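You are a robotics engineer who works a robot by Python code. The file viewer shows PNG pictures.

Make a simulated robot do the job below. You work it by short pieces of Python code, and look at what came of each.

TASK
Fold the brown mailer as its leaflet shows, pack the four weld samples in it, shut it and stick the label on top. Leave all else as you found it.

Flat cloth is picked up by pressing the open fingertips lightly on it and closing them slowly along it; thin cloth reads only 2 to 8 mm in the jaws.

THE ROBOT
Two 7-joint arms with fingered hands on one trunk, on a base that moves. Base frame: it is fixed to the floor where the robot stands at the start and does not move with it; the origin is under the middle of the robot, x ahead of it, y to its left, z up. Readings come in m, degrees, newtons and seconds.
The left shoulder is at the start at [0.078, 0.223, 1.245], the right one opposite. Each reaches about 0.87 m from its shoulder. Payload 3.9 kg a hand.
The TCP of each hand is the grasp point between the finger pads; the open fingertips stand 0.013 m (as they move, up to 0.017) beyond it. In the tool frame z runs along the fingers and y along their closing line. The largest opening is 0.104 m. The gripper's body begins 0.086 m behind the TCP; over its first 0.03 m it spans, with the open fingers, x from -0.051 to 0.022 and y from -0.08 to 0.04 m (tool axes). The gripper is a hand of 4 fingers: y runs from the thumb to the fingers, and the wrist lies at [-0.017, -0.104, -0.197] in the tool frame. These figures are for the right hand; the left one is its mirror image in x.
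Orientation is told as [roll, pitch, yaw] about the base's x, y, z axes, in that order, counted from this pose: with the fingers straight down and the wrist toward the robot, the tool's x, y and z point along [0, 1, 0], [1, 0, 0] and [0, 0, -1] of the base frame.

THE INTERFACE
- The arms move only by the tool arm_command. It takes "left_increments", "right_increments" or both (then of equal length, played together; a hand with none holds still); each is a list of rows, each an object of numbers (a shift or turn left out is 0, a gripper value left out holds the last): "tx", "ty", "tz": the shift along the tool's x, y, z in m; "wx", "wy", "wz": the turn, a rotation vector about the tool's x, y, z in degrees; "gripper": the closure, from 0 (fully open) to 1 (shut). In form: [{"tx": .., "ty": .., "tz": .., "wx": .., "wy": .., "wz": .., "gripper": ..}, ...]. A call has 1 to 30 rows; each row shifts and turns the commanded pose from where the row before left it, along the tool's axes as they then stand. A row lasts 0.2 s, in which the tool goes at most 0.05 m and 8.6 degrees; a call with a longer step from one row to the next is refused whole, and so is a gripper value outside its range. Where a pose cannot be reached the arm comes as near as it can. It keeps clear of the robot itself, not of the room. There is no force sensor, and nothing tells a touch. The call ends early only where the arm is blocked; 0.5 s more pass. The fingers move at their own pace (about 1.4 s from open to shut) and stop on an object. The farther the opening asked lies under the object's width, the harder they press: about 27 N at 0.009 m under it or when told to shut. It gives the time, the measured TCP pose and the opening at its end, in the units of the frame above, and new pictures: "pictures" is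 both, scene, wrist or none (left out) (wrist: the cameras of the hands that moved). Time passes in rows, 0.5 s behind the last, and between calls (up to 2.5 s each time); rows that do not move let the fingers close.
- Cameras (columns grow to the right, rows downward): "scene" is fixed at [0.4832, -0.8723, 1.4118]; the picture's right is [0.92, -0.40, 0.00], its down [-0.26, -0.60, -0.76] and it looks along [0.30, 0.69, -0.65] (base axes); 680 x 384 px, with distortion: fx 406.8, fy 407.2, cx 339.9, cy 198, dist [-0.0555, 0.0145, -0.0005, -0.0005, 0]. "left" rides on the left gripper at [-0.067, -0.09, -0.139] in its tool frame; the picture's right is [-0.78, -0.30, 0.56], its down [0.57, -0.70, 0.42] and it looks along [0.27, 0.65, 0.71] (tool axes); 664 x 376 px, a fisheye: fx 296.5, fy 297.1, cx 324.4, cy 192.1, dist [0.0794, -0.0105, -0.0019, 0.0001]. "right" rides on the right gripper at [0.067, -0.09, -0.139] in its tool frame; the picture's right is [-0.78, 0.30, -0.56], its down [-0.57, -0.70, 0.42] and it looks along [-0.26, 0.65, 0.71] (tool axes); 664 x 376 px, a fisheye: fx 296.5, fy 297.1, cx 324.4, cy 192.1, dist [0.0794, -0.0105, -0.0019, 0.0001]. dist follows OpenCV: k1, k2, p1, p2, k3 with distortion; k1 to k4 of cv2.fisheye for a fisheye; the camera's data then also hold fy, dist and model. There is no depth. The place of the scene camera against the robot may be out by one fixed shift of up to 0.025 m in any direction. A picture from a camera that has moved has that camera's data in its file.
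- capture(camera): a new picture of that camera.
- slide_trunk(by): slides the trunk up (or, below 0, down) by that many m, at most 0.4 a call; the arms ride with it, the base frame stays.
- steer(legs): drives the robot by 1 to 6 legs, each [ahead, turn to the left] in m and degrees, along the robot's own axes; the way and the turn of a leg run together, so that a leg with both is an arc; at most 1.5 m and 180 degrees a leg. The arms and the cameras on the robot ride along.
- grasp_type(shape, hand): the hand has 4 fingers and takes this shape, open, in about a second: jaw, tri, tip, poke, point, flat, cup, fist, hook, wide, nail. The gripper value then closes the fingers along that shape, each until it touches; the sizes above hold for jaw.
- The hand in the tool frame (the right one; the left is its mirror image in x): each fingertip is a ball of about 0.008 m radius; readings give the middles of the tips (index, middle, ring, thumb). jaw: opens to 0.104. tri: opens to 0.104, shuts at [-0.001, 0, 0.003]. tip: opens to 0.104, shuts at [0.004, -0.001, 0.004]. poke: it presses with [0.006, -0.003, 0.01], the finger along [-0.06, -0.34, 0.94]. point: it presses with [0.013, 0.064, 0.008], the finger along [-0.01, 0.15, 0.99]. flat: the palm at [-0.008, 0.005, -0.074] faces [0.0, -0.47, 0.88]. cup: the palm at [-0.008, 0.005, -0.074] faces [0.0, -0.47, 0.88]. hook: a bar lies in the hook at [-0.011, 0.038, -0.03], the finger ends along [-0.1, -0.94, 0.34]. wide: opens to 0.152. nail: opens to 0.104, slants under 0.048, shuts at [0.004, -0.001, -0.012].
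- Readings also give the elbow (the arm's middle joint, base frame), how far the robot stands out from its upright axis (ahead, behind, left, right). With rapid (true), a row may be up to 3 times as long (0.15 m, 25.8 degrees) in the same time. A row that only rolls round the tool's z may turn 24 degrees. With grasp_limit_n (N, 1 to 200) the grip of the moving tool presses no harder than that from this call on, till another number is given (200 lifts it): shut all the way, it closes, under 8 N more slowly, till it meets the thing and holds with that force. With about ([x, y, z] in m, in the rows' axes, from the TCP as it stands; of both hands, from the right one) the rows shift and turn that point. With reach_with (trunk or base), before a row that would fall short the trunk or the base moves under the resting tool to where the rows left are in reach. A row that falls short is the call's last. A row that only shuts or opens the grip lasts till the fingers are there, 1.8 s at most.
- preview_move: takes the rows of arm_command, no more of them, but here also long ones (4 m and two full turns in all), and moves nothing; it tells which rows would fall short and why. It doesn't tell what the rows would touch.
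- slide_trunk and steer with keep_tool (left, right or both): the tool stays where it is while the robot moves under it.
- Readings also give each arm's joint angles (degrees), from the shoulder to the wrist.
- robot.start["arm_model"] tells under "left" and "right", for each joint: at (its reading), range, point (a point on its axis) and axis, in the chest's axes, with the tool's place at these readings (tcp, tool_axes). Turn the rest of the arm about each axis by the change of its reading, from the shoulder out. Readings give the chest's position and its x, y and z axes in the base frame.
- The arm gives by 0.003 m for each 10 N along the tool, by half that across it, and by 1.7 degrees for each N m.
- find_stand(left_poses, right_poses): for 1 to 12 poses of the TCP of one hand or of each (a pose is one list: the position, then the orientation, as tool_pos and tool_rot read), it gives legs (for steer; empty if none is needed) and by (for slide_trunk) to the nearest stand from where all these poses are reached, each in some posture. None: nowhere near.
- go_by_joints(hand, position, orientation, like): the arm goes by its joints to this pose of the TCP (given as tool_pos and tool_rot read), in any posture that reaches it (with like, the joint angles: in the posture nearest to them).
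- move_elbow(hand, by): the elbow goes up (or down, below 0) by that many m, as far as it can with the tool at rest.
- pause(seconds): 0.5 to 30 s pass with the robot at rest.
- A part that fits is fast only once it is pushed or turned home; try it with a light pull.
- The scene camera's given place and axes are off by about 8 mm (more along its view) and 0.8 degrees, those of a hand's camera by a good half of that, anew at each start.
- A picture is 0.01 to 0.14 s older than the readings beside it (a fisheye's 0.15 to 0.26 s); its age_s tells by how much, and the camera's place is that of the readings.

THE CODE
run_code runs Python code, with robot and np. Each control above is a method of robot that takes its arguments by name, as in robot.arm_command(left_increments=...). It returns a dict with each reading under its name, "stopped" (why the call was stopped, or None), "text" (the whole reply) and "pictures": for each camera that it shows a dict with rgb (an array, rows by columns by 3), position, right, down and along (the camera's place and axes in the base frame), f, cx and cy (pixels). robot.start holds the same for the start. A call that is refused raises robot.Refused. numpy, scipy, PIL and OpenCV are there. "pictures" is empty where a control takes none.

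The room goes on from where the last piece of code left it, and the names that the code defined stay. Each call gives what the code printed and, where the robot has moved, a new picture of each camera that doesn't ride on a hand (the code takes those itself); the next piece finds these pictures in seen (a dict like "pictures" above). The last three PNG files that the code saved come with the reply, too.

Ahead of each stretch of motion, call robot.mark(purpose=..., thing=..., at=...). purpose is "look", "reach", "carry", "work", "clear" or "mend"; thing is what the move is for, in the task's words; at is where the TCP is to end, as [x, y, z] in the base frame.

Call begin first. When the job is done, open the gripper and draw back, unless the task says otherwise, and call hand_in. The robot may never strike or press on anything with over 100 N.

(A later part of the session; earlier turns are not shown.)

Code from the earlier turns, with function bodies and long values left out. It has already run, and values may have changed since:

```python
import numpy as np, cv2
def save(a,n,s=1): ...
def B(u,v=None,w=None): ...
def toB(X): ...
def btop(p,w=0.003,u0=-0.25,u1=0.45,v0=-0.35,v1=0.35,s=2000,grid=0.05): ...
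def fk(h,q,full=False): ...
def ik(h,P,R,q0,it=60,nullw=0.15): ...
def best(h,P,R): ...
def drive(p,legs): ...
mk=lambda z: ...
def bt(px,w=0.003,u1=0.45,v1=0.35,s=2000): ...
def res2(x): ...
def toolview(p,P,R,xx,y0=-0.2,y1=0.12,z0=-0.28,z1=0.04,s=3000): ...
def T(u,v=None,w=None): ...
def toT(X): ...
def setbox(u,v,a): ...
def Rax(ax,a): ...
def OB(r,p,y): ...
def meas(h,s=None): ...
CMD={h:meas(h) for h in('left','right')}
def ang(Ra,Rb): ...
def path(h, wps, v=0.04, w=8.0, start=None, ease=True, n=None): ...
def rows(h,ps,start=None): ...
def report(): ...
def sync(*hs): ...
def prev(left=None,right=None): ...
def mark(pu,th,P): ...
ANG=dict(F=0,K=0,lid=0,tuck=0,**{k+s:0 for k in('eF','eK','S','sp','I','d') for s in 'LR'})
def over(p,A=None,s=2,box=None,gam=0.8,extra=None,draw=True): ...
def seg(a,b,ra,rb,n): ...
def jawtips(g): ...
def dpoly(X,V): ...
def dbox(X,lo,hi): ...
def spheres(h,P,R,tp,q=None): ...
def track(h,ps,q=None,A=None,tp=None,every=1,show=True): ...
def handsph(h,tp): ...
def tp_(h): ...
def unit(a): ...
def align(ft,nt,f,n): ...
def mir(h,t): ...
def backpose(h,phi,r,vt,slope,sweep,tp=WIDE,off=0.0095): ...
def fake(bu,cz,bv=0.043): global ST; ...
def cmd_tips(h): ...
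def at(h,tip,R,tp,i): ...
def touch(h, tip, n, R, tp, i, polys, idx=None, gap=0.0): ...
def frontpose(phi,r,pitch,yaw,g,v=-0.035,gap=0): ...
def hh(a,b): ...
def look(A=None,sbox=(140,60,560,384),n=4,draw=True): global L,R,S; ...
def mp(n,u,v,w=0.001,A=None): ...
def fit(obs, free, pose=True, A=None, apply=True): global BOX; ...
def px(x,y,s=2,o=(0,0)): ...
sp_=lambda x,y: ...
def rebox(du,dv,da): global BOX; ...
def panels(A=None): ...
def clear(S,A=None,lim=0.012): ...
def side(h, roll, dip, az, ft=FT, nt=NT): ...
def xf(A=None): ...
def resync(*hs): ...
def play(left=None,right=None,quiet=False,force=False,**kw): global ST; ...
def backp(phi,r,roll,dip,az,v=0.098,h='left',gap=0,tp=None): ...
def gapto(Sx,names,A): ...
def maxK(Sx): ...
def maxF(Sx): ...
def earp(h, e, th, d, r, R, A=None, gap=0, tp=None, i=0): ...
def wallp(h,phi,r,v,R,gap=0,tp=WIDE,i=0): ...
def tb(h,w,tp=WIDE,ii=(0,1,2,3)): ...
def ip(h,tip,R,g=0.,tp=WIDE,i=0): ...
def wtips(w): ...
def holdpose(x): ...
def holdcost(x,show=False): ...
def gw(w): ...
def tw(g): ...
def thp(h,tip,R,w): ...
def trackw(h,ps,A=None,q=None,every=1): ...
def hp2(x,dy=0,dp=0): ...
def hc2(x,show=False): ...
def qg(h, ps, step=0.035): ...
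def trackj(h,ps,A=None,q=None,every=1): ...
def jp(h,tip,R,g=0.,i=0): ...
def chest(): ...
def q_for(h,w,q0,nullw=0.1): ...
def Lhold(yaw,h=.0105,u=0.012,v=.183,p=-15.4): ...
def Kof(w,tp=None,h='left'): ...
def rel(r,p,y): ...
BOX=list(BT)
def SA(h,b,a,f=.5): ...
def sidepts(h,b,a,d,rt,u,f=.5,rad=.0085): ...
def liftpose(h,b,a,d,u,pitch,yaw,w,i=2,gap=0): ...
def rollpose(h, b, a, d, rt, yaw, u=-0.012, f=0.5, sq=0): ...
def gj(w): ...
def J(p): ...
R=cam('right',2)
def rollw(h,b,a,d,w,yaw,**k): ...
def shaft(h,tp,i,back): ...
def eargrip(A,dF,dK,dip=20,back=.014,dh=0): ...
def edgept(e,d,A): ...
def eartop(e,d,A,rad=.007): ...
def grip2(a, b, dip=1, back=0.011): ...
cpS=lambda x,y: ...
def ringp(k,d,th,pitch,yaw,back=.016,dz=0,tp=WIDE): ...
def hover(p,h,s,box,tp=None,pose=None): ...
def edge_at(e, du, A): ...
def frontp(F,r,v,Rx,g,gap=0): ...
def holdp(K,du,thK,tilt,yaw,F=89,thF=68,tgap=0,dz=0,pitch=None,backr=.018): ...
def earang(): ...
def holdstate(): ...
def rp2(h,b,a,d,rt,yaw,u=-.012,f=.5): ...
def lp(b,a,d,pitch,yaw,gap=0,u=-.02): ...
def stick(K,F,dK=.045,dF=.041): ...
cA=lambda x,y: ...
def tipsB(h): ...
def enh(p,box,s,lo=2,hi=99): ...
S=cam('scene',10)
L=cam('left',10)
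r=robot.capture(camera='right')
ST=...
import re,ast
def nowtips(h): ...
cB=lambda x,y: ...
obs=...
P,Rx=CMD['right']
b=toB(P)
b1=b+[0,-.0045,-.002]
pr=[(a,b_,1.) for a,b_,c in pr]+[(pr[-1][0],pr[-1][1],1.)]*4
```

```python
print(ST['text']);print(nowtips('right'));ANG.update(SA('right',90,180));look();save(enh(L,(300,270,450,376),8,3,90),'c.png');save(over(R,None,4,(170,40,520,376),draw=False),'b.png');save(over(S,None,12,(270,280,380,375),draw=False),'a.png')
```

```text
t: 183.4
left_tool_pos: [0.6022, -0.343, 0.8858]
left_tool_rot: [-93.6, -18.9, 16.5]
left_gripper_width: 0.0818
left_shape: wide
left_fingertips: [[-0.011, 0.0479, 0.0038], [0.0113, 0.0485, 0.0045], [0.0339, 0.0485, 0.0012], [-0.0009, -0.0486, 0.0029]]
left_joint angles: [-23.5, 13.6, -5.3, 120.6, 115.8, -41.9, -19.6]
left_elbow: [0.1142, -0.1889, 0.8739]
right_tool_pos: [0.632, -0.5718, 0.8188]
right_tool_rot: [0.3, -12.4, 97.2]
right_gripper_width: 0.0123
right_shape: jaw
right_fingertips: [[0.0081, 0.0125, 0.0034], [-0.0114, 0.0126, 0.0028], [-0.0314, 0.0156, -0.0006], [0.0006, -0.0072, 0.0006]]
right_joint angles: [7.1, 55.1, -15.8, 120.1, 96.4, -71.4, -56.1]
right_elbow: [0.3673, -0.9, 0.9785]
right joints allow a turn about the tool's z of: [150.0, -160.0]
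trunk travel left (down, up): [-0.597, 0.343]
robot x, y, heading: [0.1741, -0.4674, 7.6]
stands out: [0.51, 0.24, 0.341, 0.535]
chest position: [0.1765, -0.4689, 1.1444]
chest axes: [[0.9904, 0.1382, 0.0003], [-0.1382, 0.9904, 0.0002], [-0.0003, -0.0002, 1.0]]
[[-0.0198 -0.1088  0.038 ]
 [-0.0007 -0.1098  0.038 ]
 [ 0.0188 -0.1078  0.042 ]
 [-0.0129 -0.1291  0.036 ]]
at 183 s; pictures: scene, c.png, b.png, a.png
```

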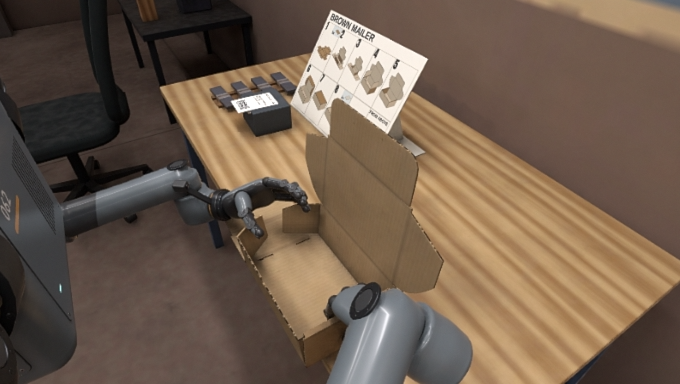

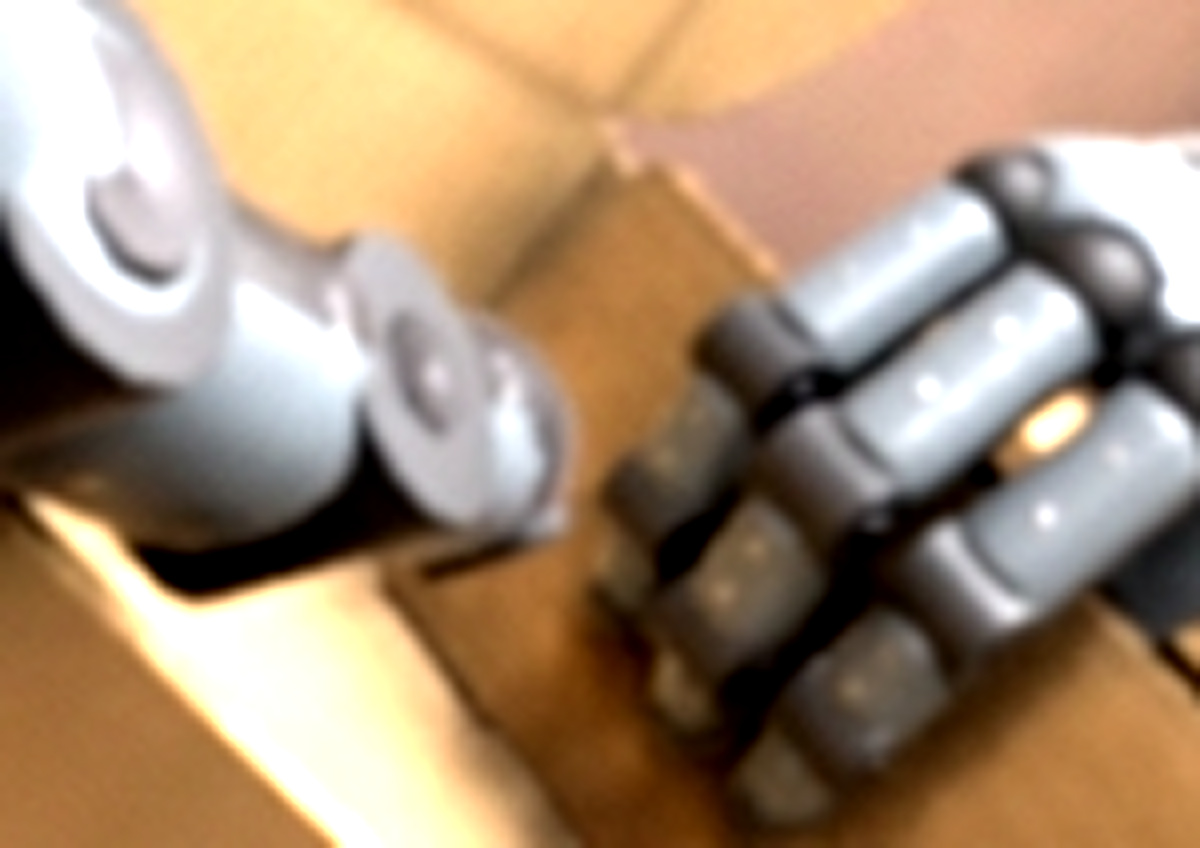

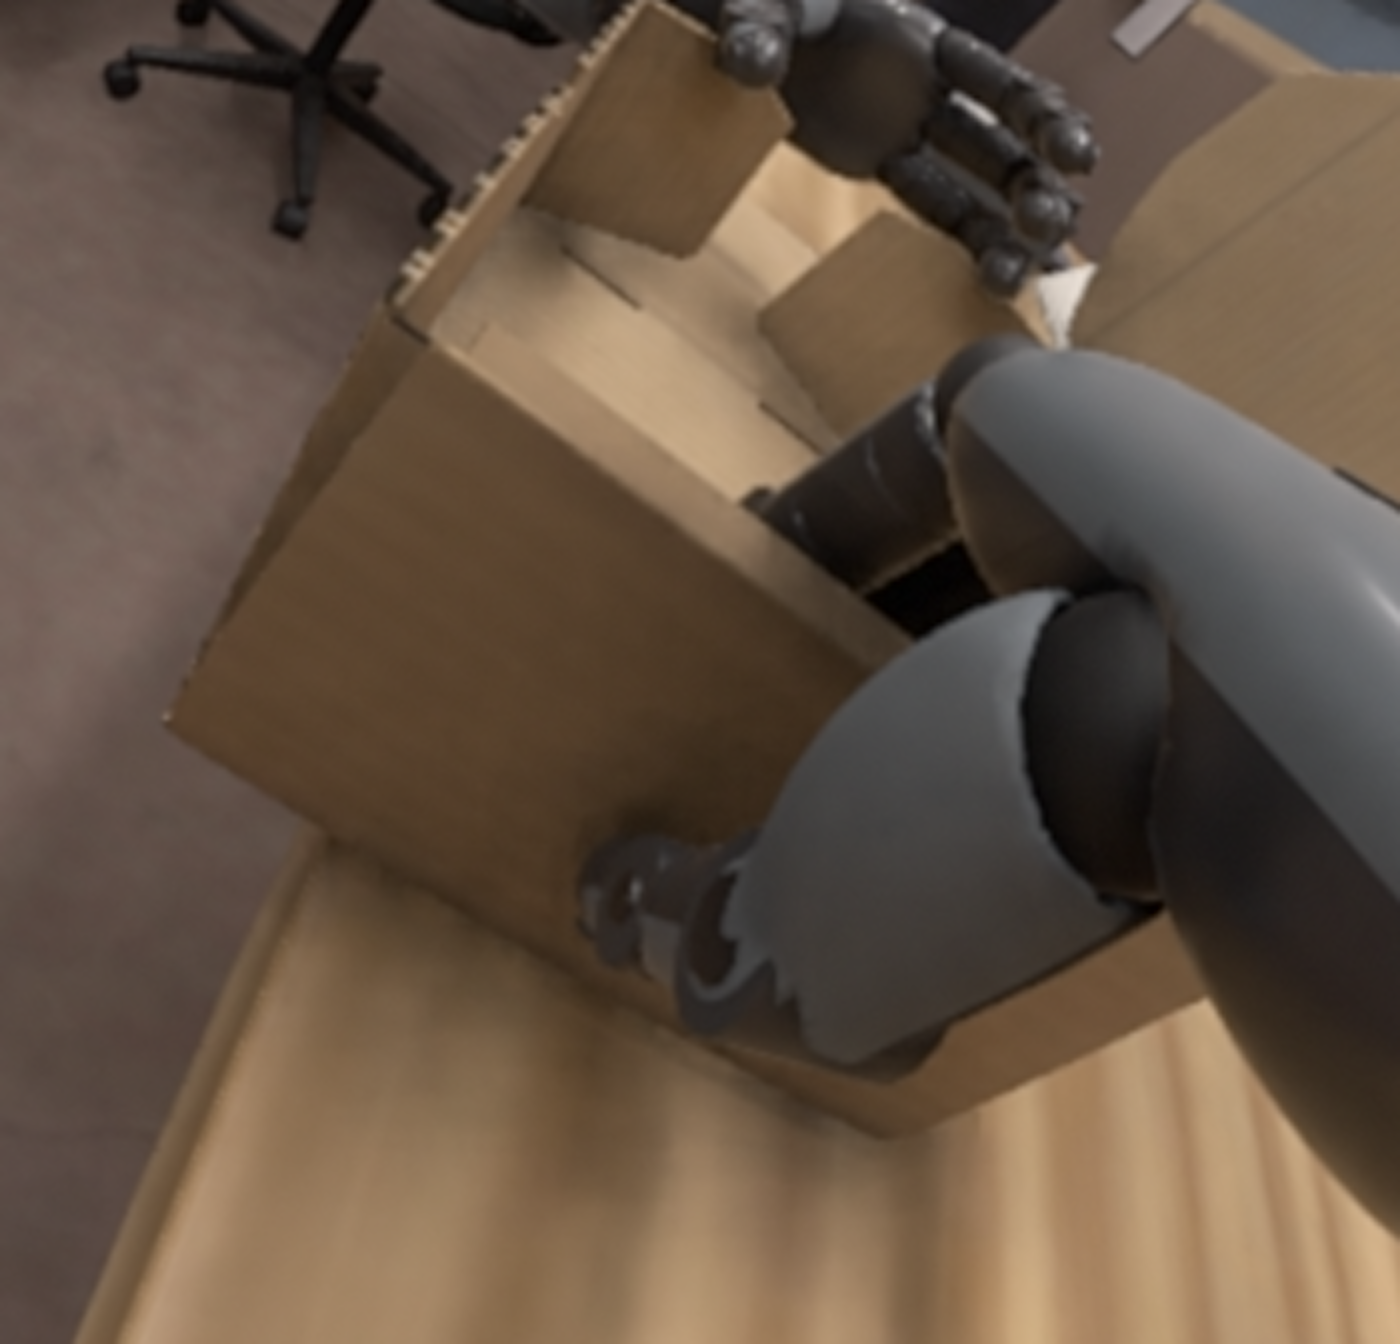

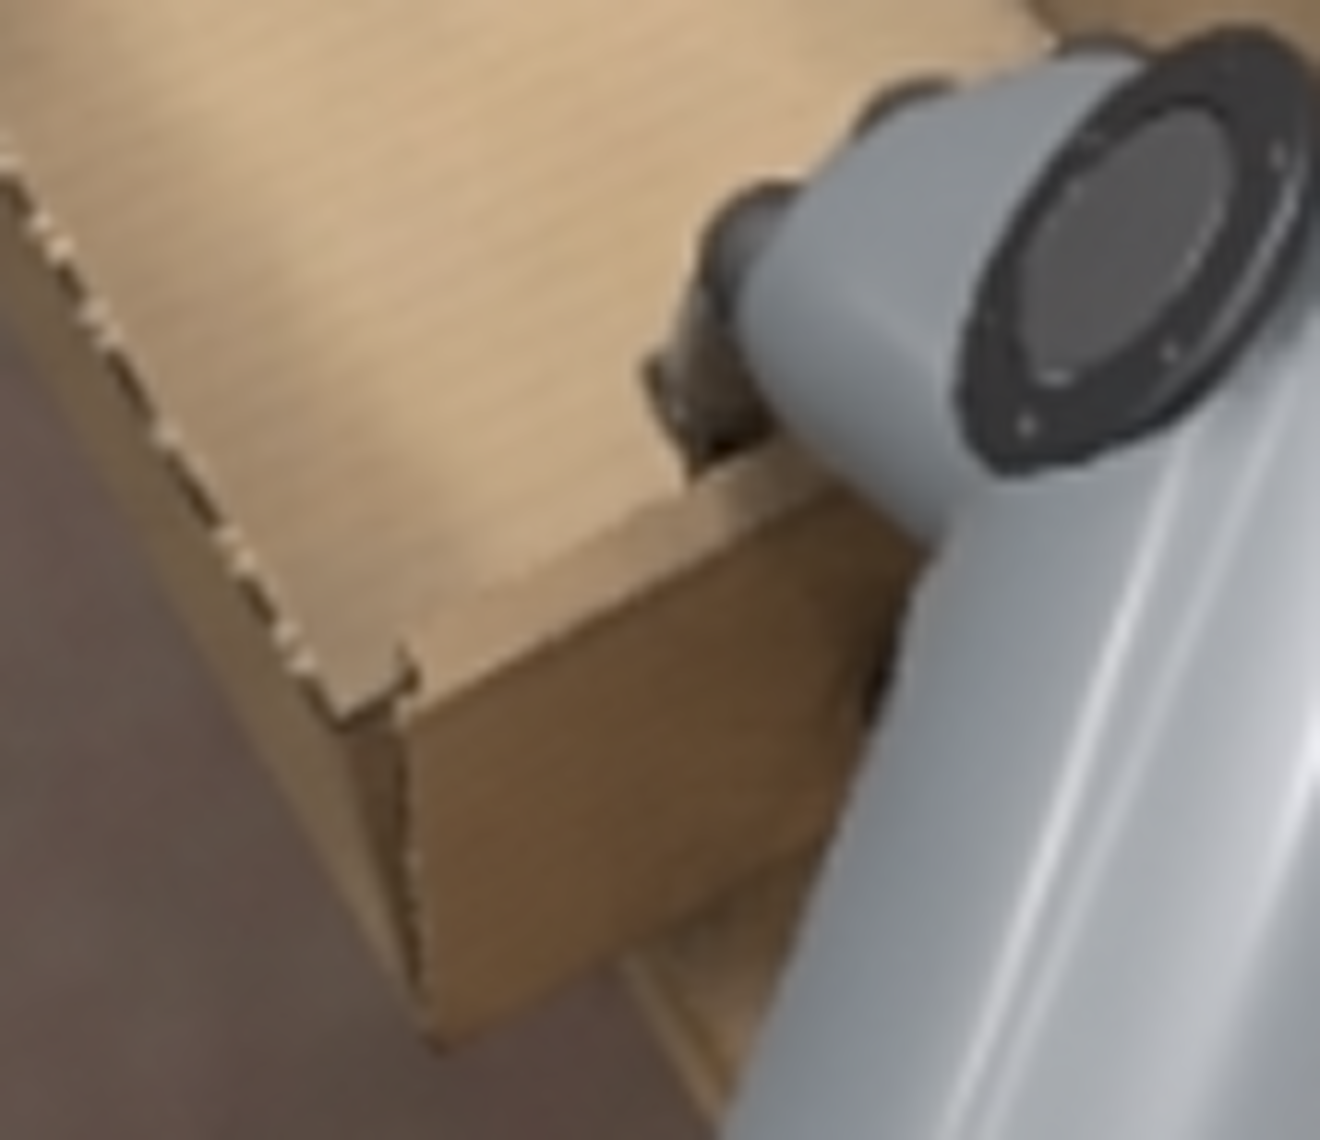

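```python
P,Rx=CMD['right'];b=toB(P)
pr=path('right',[(B(b+[0,0,-.005]),OB(0,1,88),1.)],n=6,ease=False);pr+=[pr[-1]]*2
play(None,pr);print(tipsB('right'));look();save(enh(L,(300,270,450,376),8,3,90),'c.png');save(over(R,None,4,(170,0,520,340),draw=False),'b.png');save(over(S,None,12,(270,280,380,375),draw=False),'a.png')
```

```text
left B [-0.0071  0.109   0.106 ] err mm [-0.4 -1.6  1.2] deg 0.4 w 0.0818 q [-23.4, 13.5, -5.3, 120.5, 115.9, -42.0, -19.7]
right B [-0.0127 -0.1207  0.036 ] err mm [0.1 1.7 1.8] deg 0.5 w 0.0102 q [13.5, 57.4, -23.8, 124.3, 84.2, -74.1, -44.8]
[[-0.0199 -0.1088  0.0326]
 [-0.0015 -0.1096  0.0329]
 [ 0.0184 -0.1073  0.0371]
 [-0.0124 -0.1283  0.035 ]]
at 185 s; pictures: scene, c.png, b.png, a.png
```

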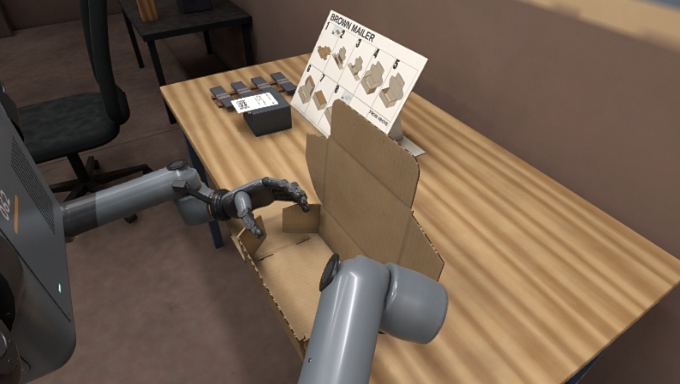

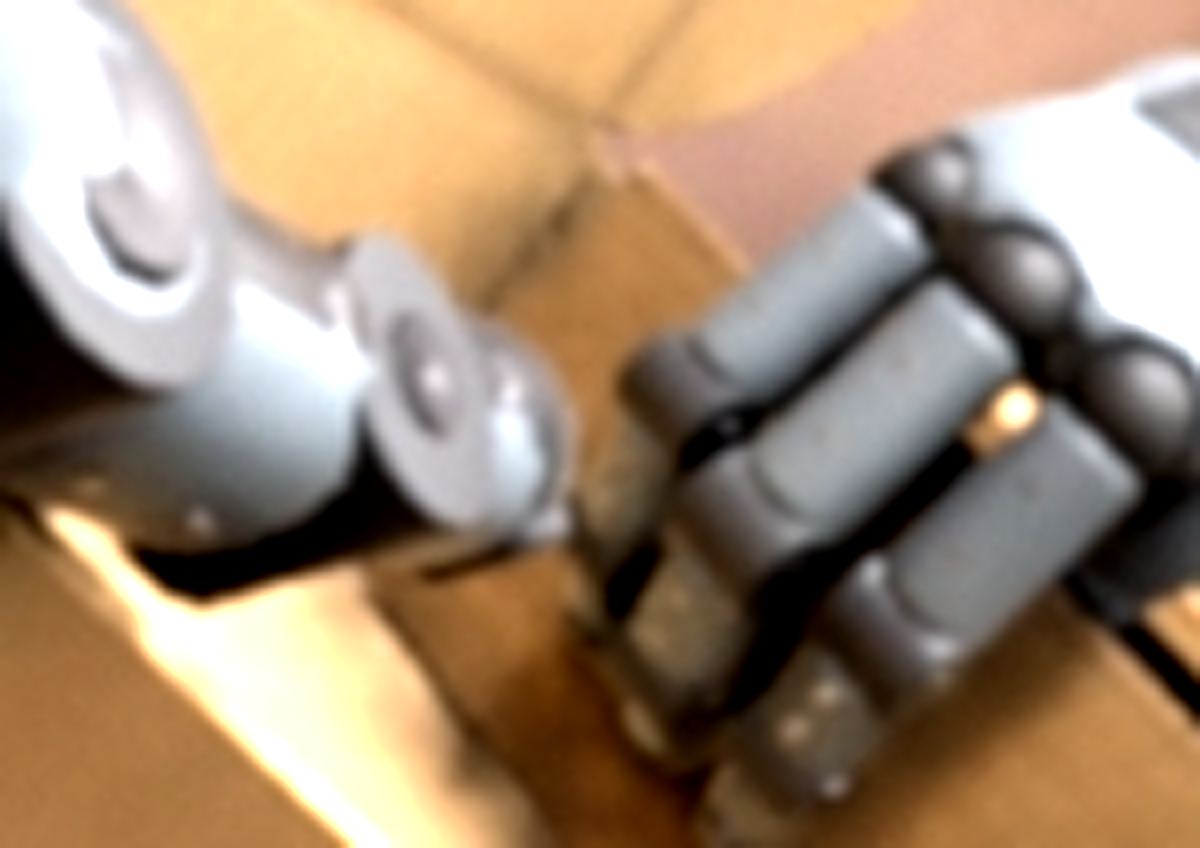

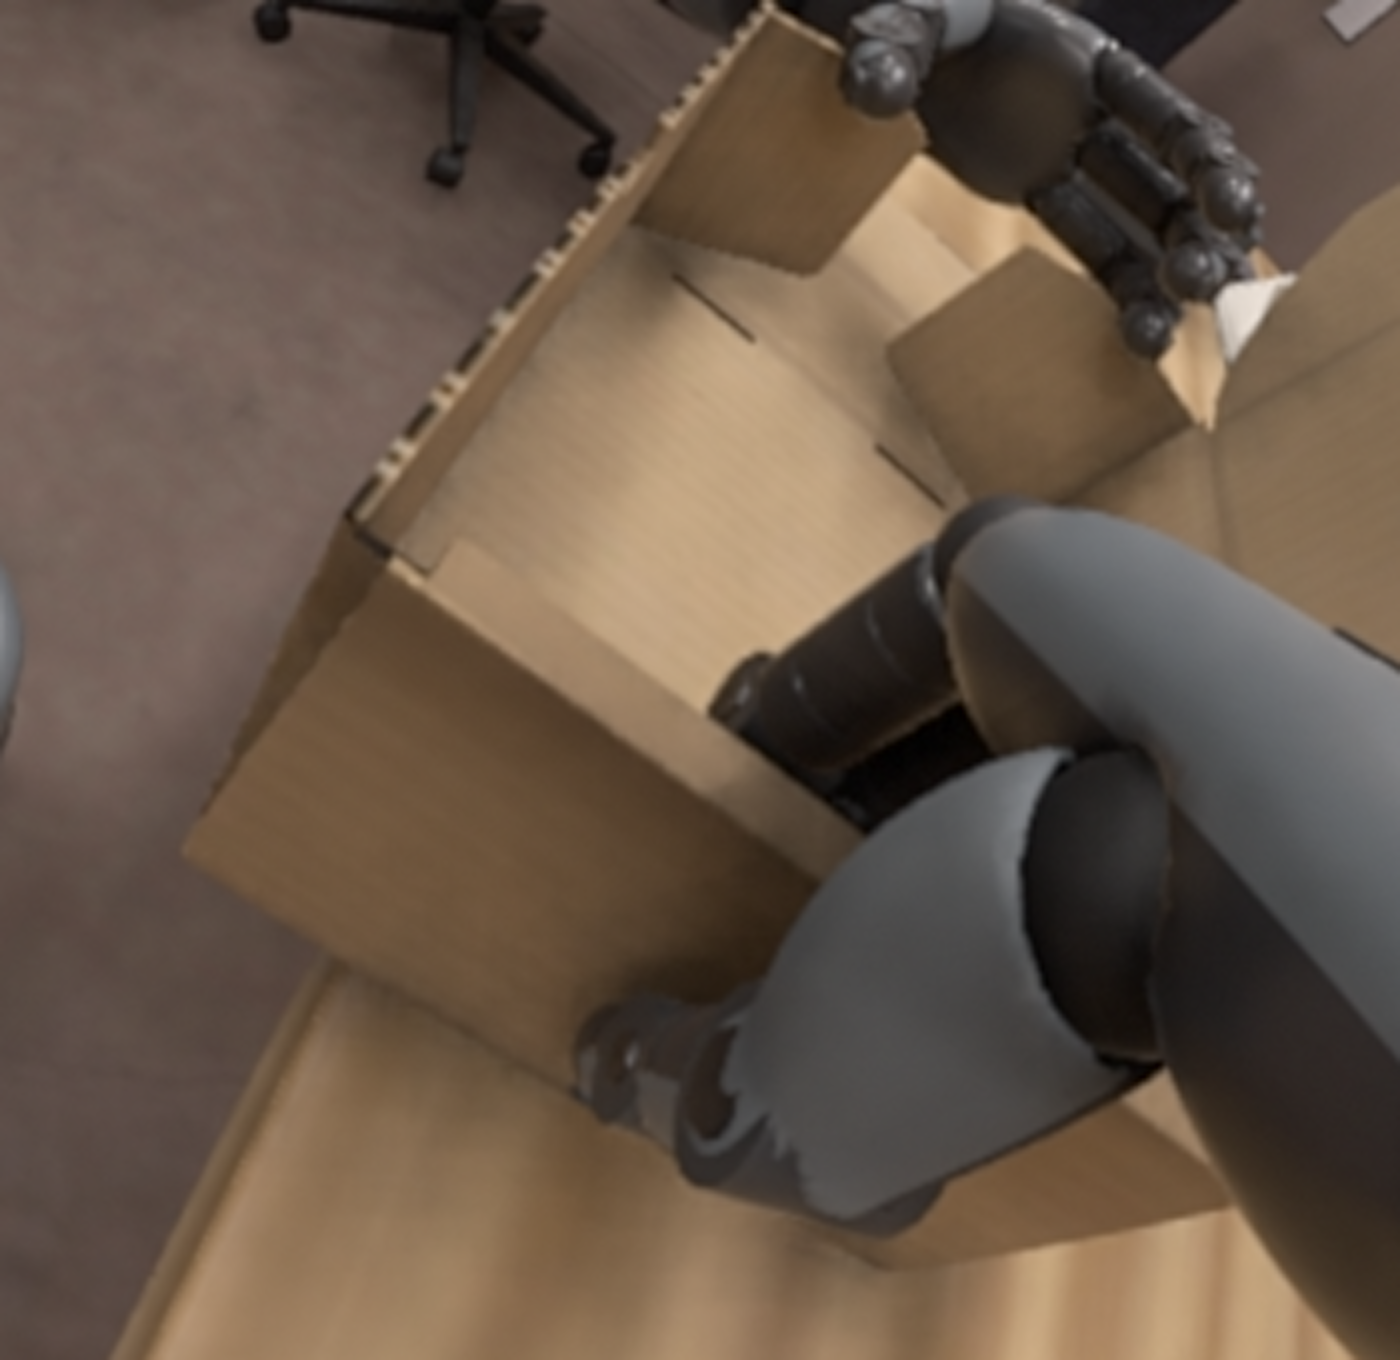

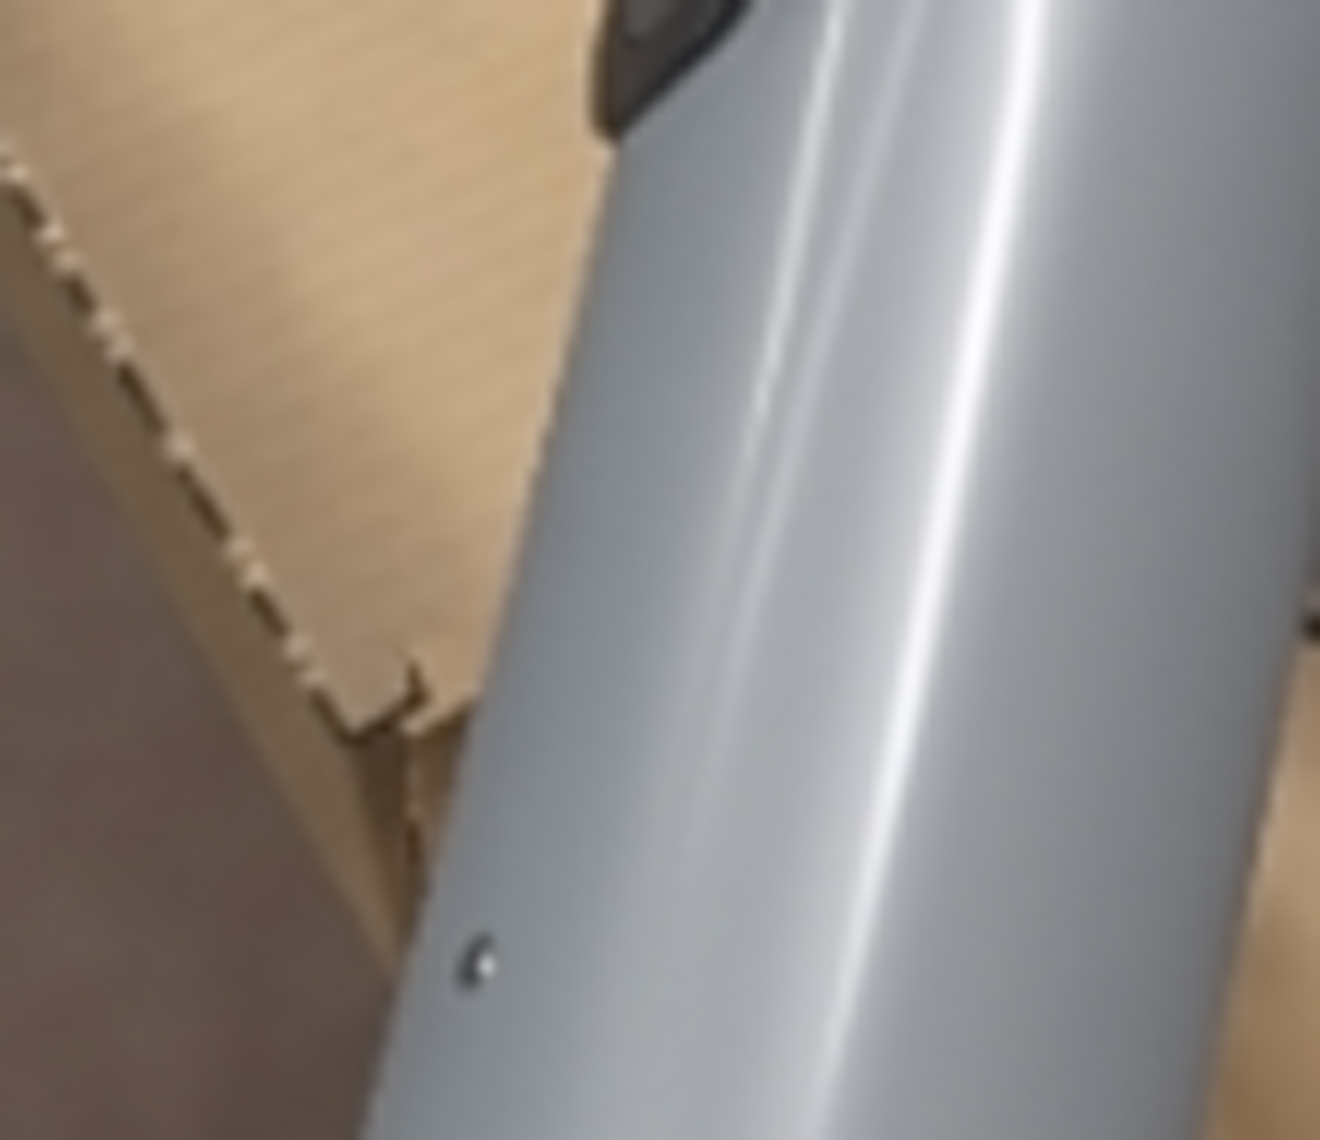

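```python
P,Rx=CMD['right'];b=toB(P)
pr=[(B(b+[0,.0015,.002]),Rx,.72)]*3
play(None,pr);print(tipsB('right'));look();save(enh(L,(300,270,450,376),8,3,90),'c.png');save(over(R,None,4,(170,0,520,340),draw=False),'b.png');save(over(S,None,12,(270,280,380,375),draw=False),'a.png')
```

```text
left B [-0.0066  0.1087  0.1059] err mm [ 0.  -1.9  1.1] deg 0.3 w 0.0818 q [-23.5, 13.6, -5.3, 120.6, 115.8, -41.9, -19.6]
right B [-0.0115 -0.1211  0.0341] err mm [ 1.3 -0.2 -2.1] deg 0.2 w 0.028 q [13.7, 57.2, -24.3, 124.1, 83.8, -74.1, -44.5]
[[-0.0192 -0.0992  0.0303]
 [ 0.0004 -0.0998  0.0317]
 [ 0.0199 -0.099   0.0348]
 [-0.0131 -0.1421  0.0324]]
at 186 s; pictures: scene, c.png, b.png, a.png
```

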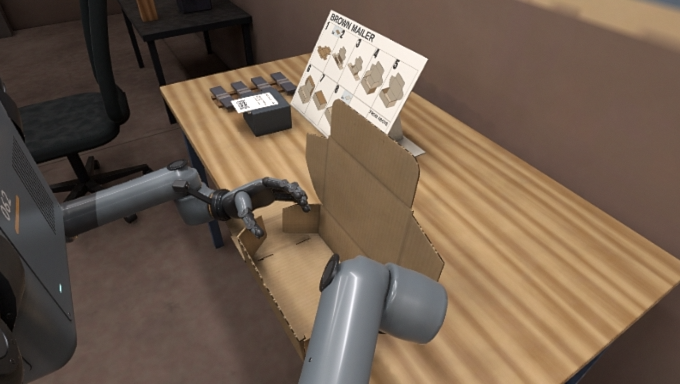

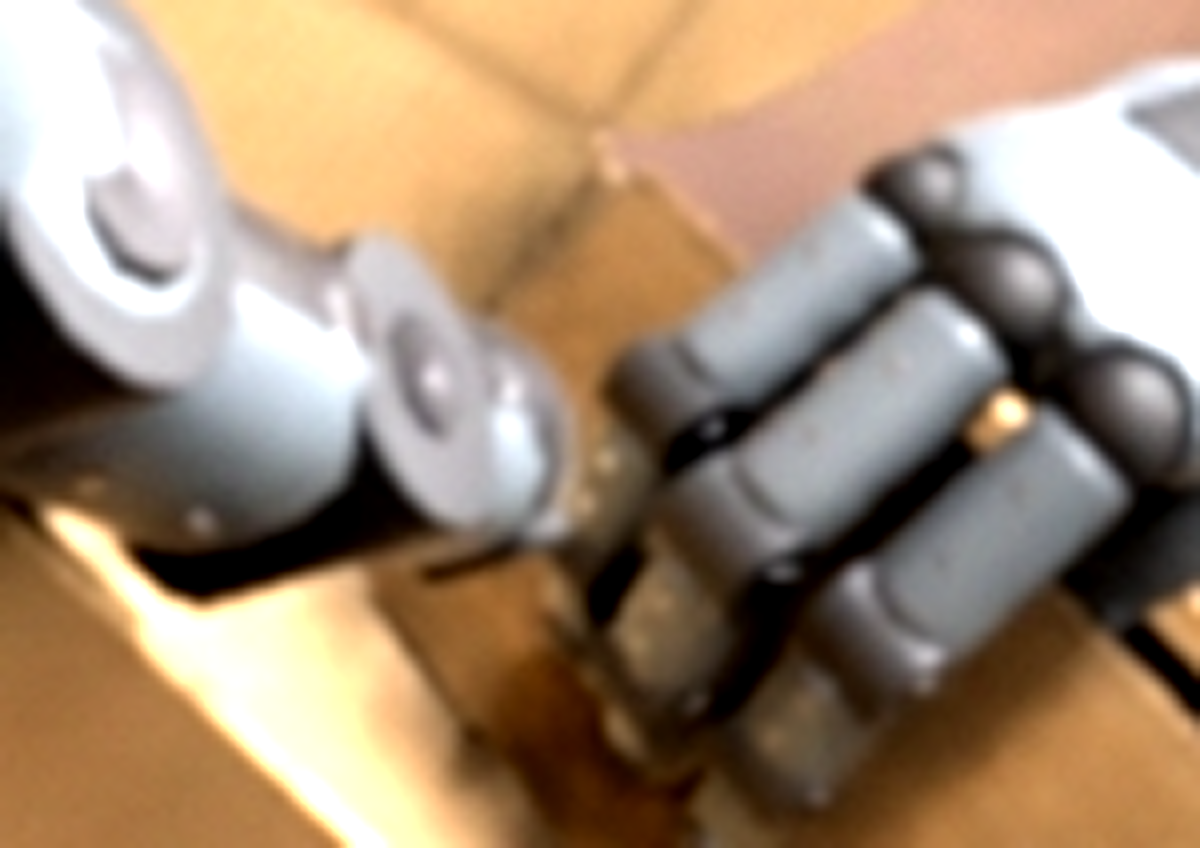

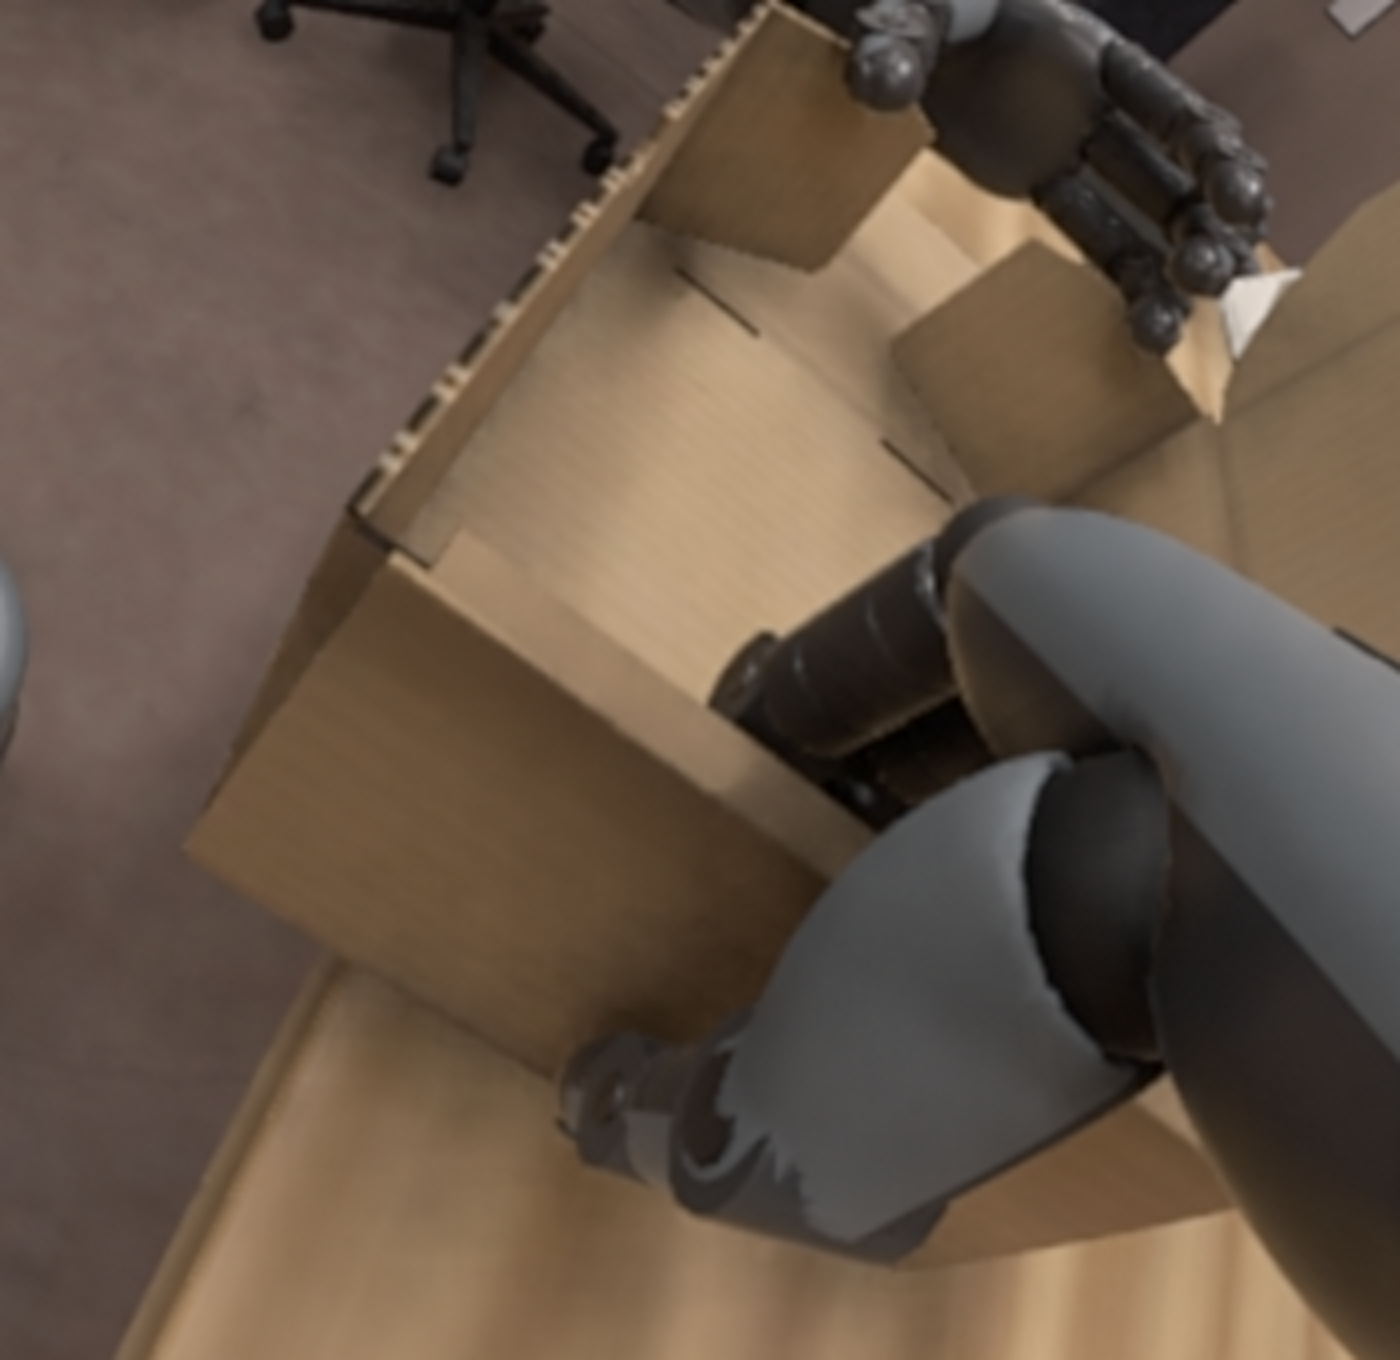

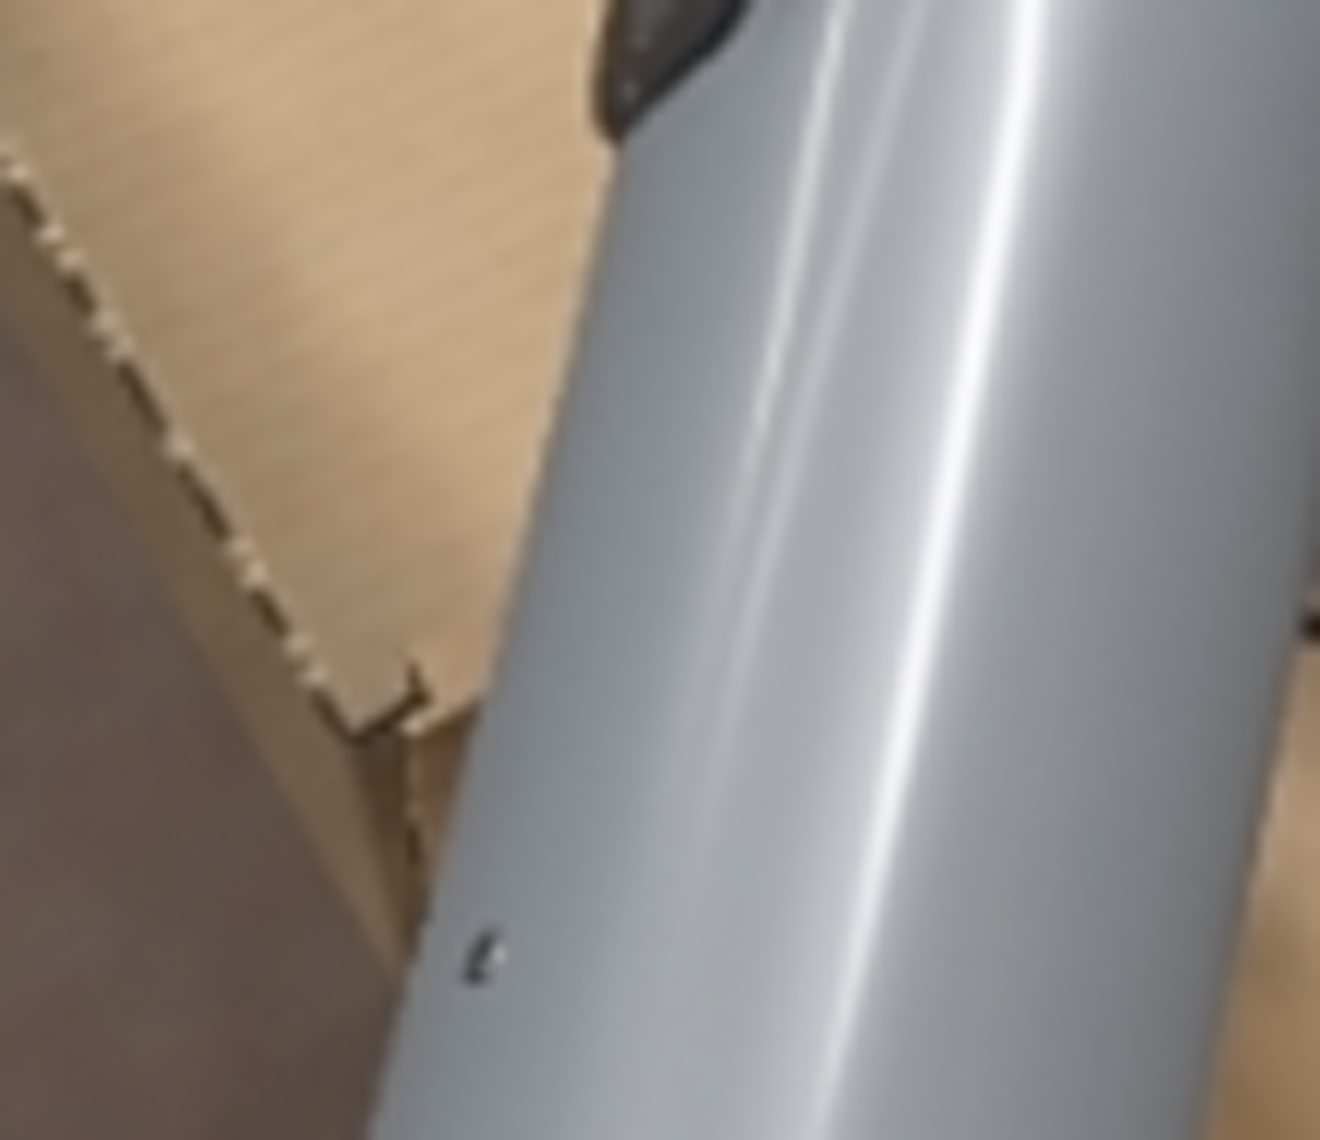

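```python
cB=lambda x,y:px(x,y,4,(170,0))
save(over(S,None,8,(210,160,360,270),draw=False),'c.png')
obs=[(R,cB(678,268),'floor',-.0585,.1167),(R,cB(758,335),'floor',-.0255,.1167),(R,cB(880,438),'floor',.0255,.1167),(R,cB(952,502),'floor',.0585,.1167),(R,cB(187,848),'SR',-.081,-.1235,0),(R,cB(392,552),'SR',-.081,-.206,0),(R,cB(350,510),'F',-.162,-.12),(R,cB(773,3),'F',-.162,.12),(R,cB(1218,422),'K',.162,.12),
(R,cB(932,135),'eFL',-.144,.194),(R,cB(818,272),'eFL',-.084,.192),(R,cB(1032,238),'eKL',.144,.194),(R,cB(890,345),'eKL',.084,.192),(S,px(350,742,12,(270,280)),'F',-.162,-.12),(S,px(408,735,12,(270,280)),'SR',-.081,-.206,0),(S,(333.5,100),'tuck',.385,.1),(S,(442.5,261),'dR',.282,-.186)][:-2]
fit(obs,['K','F','SR','eKL','eFL']);look()
```

```text
box [-0.1458 -0.0059 -0.3317] {'K': 84.1, 'F': 85.9, 'SR': 91.6, 'eKL': 68.3, 'eFL': 57.0} res [-0.7 -0.4  0.3  0.1  0.4  0.4  0.7  0.7 -3.   2.4  0.3  0.9  1.4 -1.6  0.4 -3.3  0.5 -0.7  0.5  0.7 -1.1 -0.5  0.5  0.1  0.   1.  -1.1 -1.9 -0.7 -1.6]
at 186 s; pictures: l.png, r.png, s.png
```

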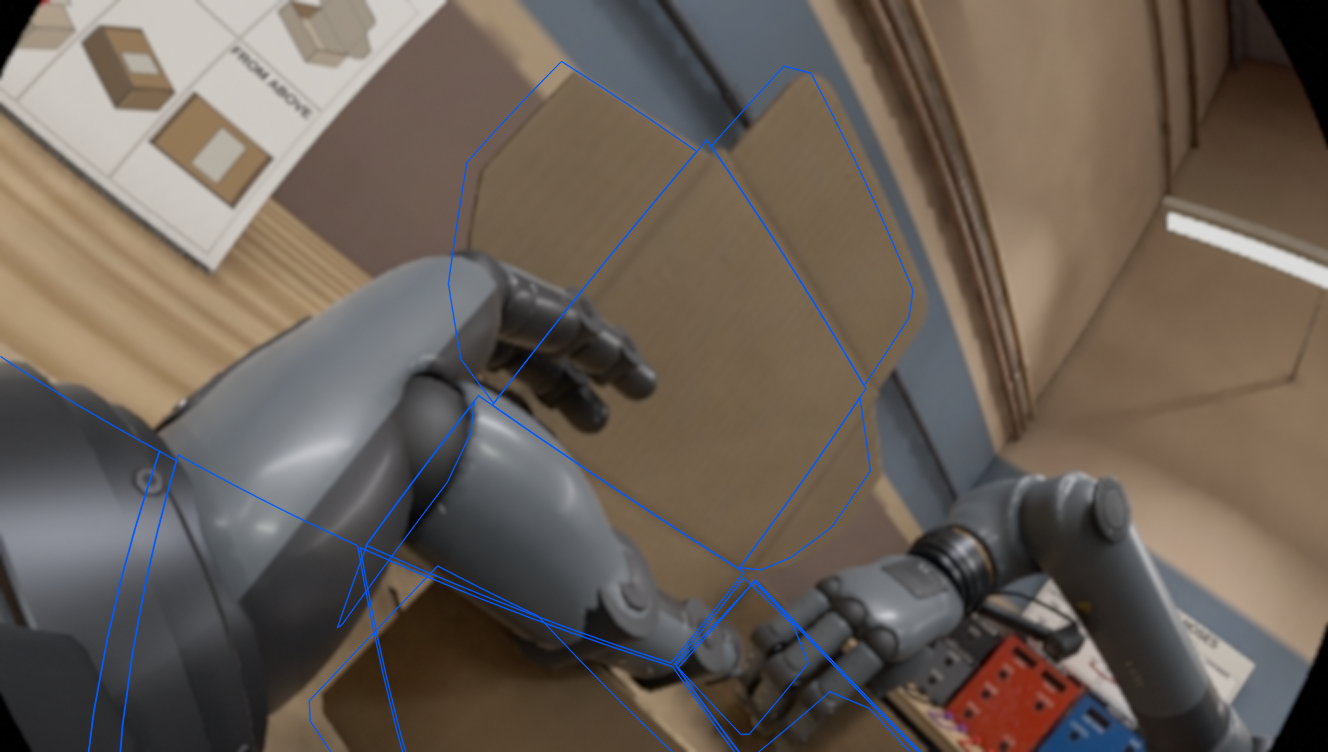

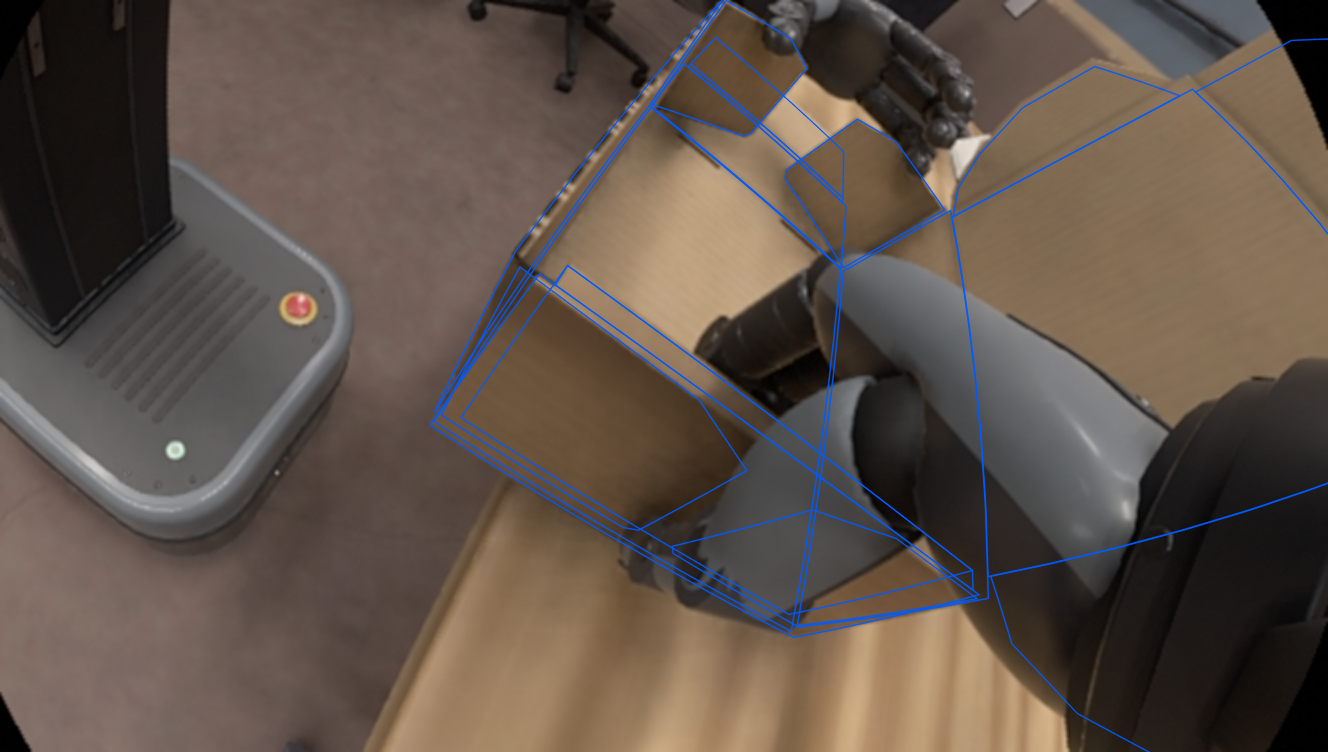

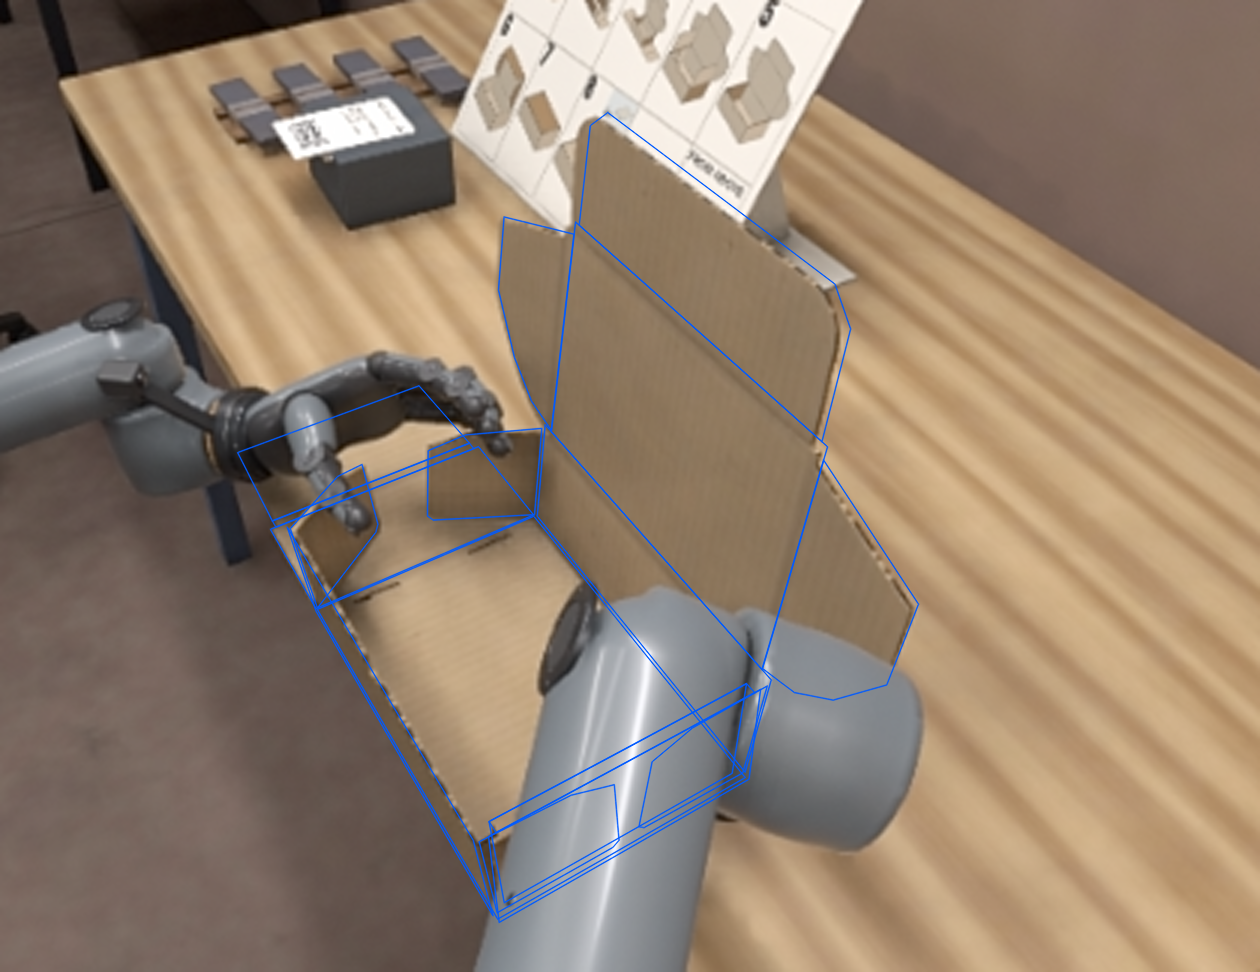

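```python
save(over(S,None,8,(210,160,360,270),draw=False),'c.png')
```

```text
at 186 s; pictures: c.png
```

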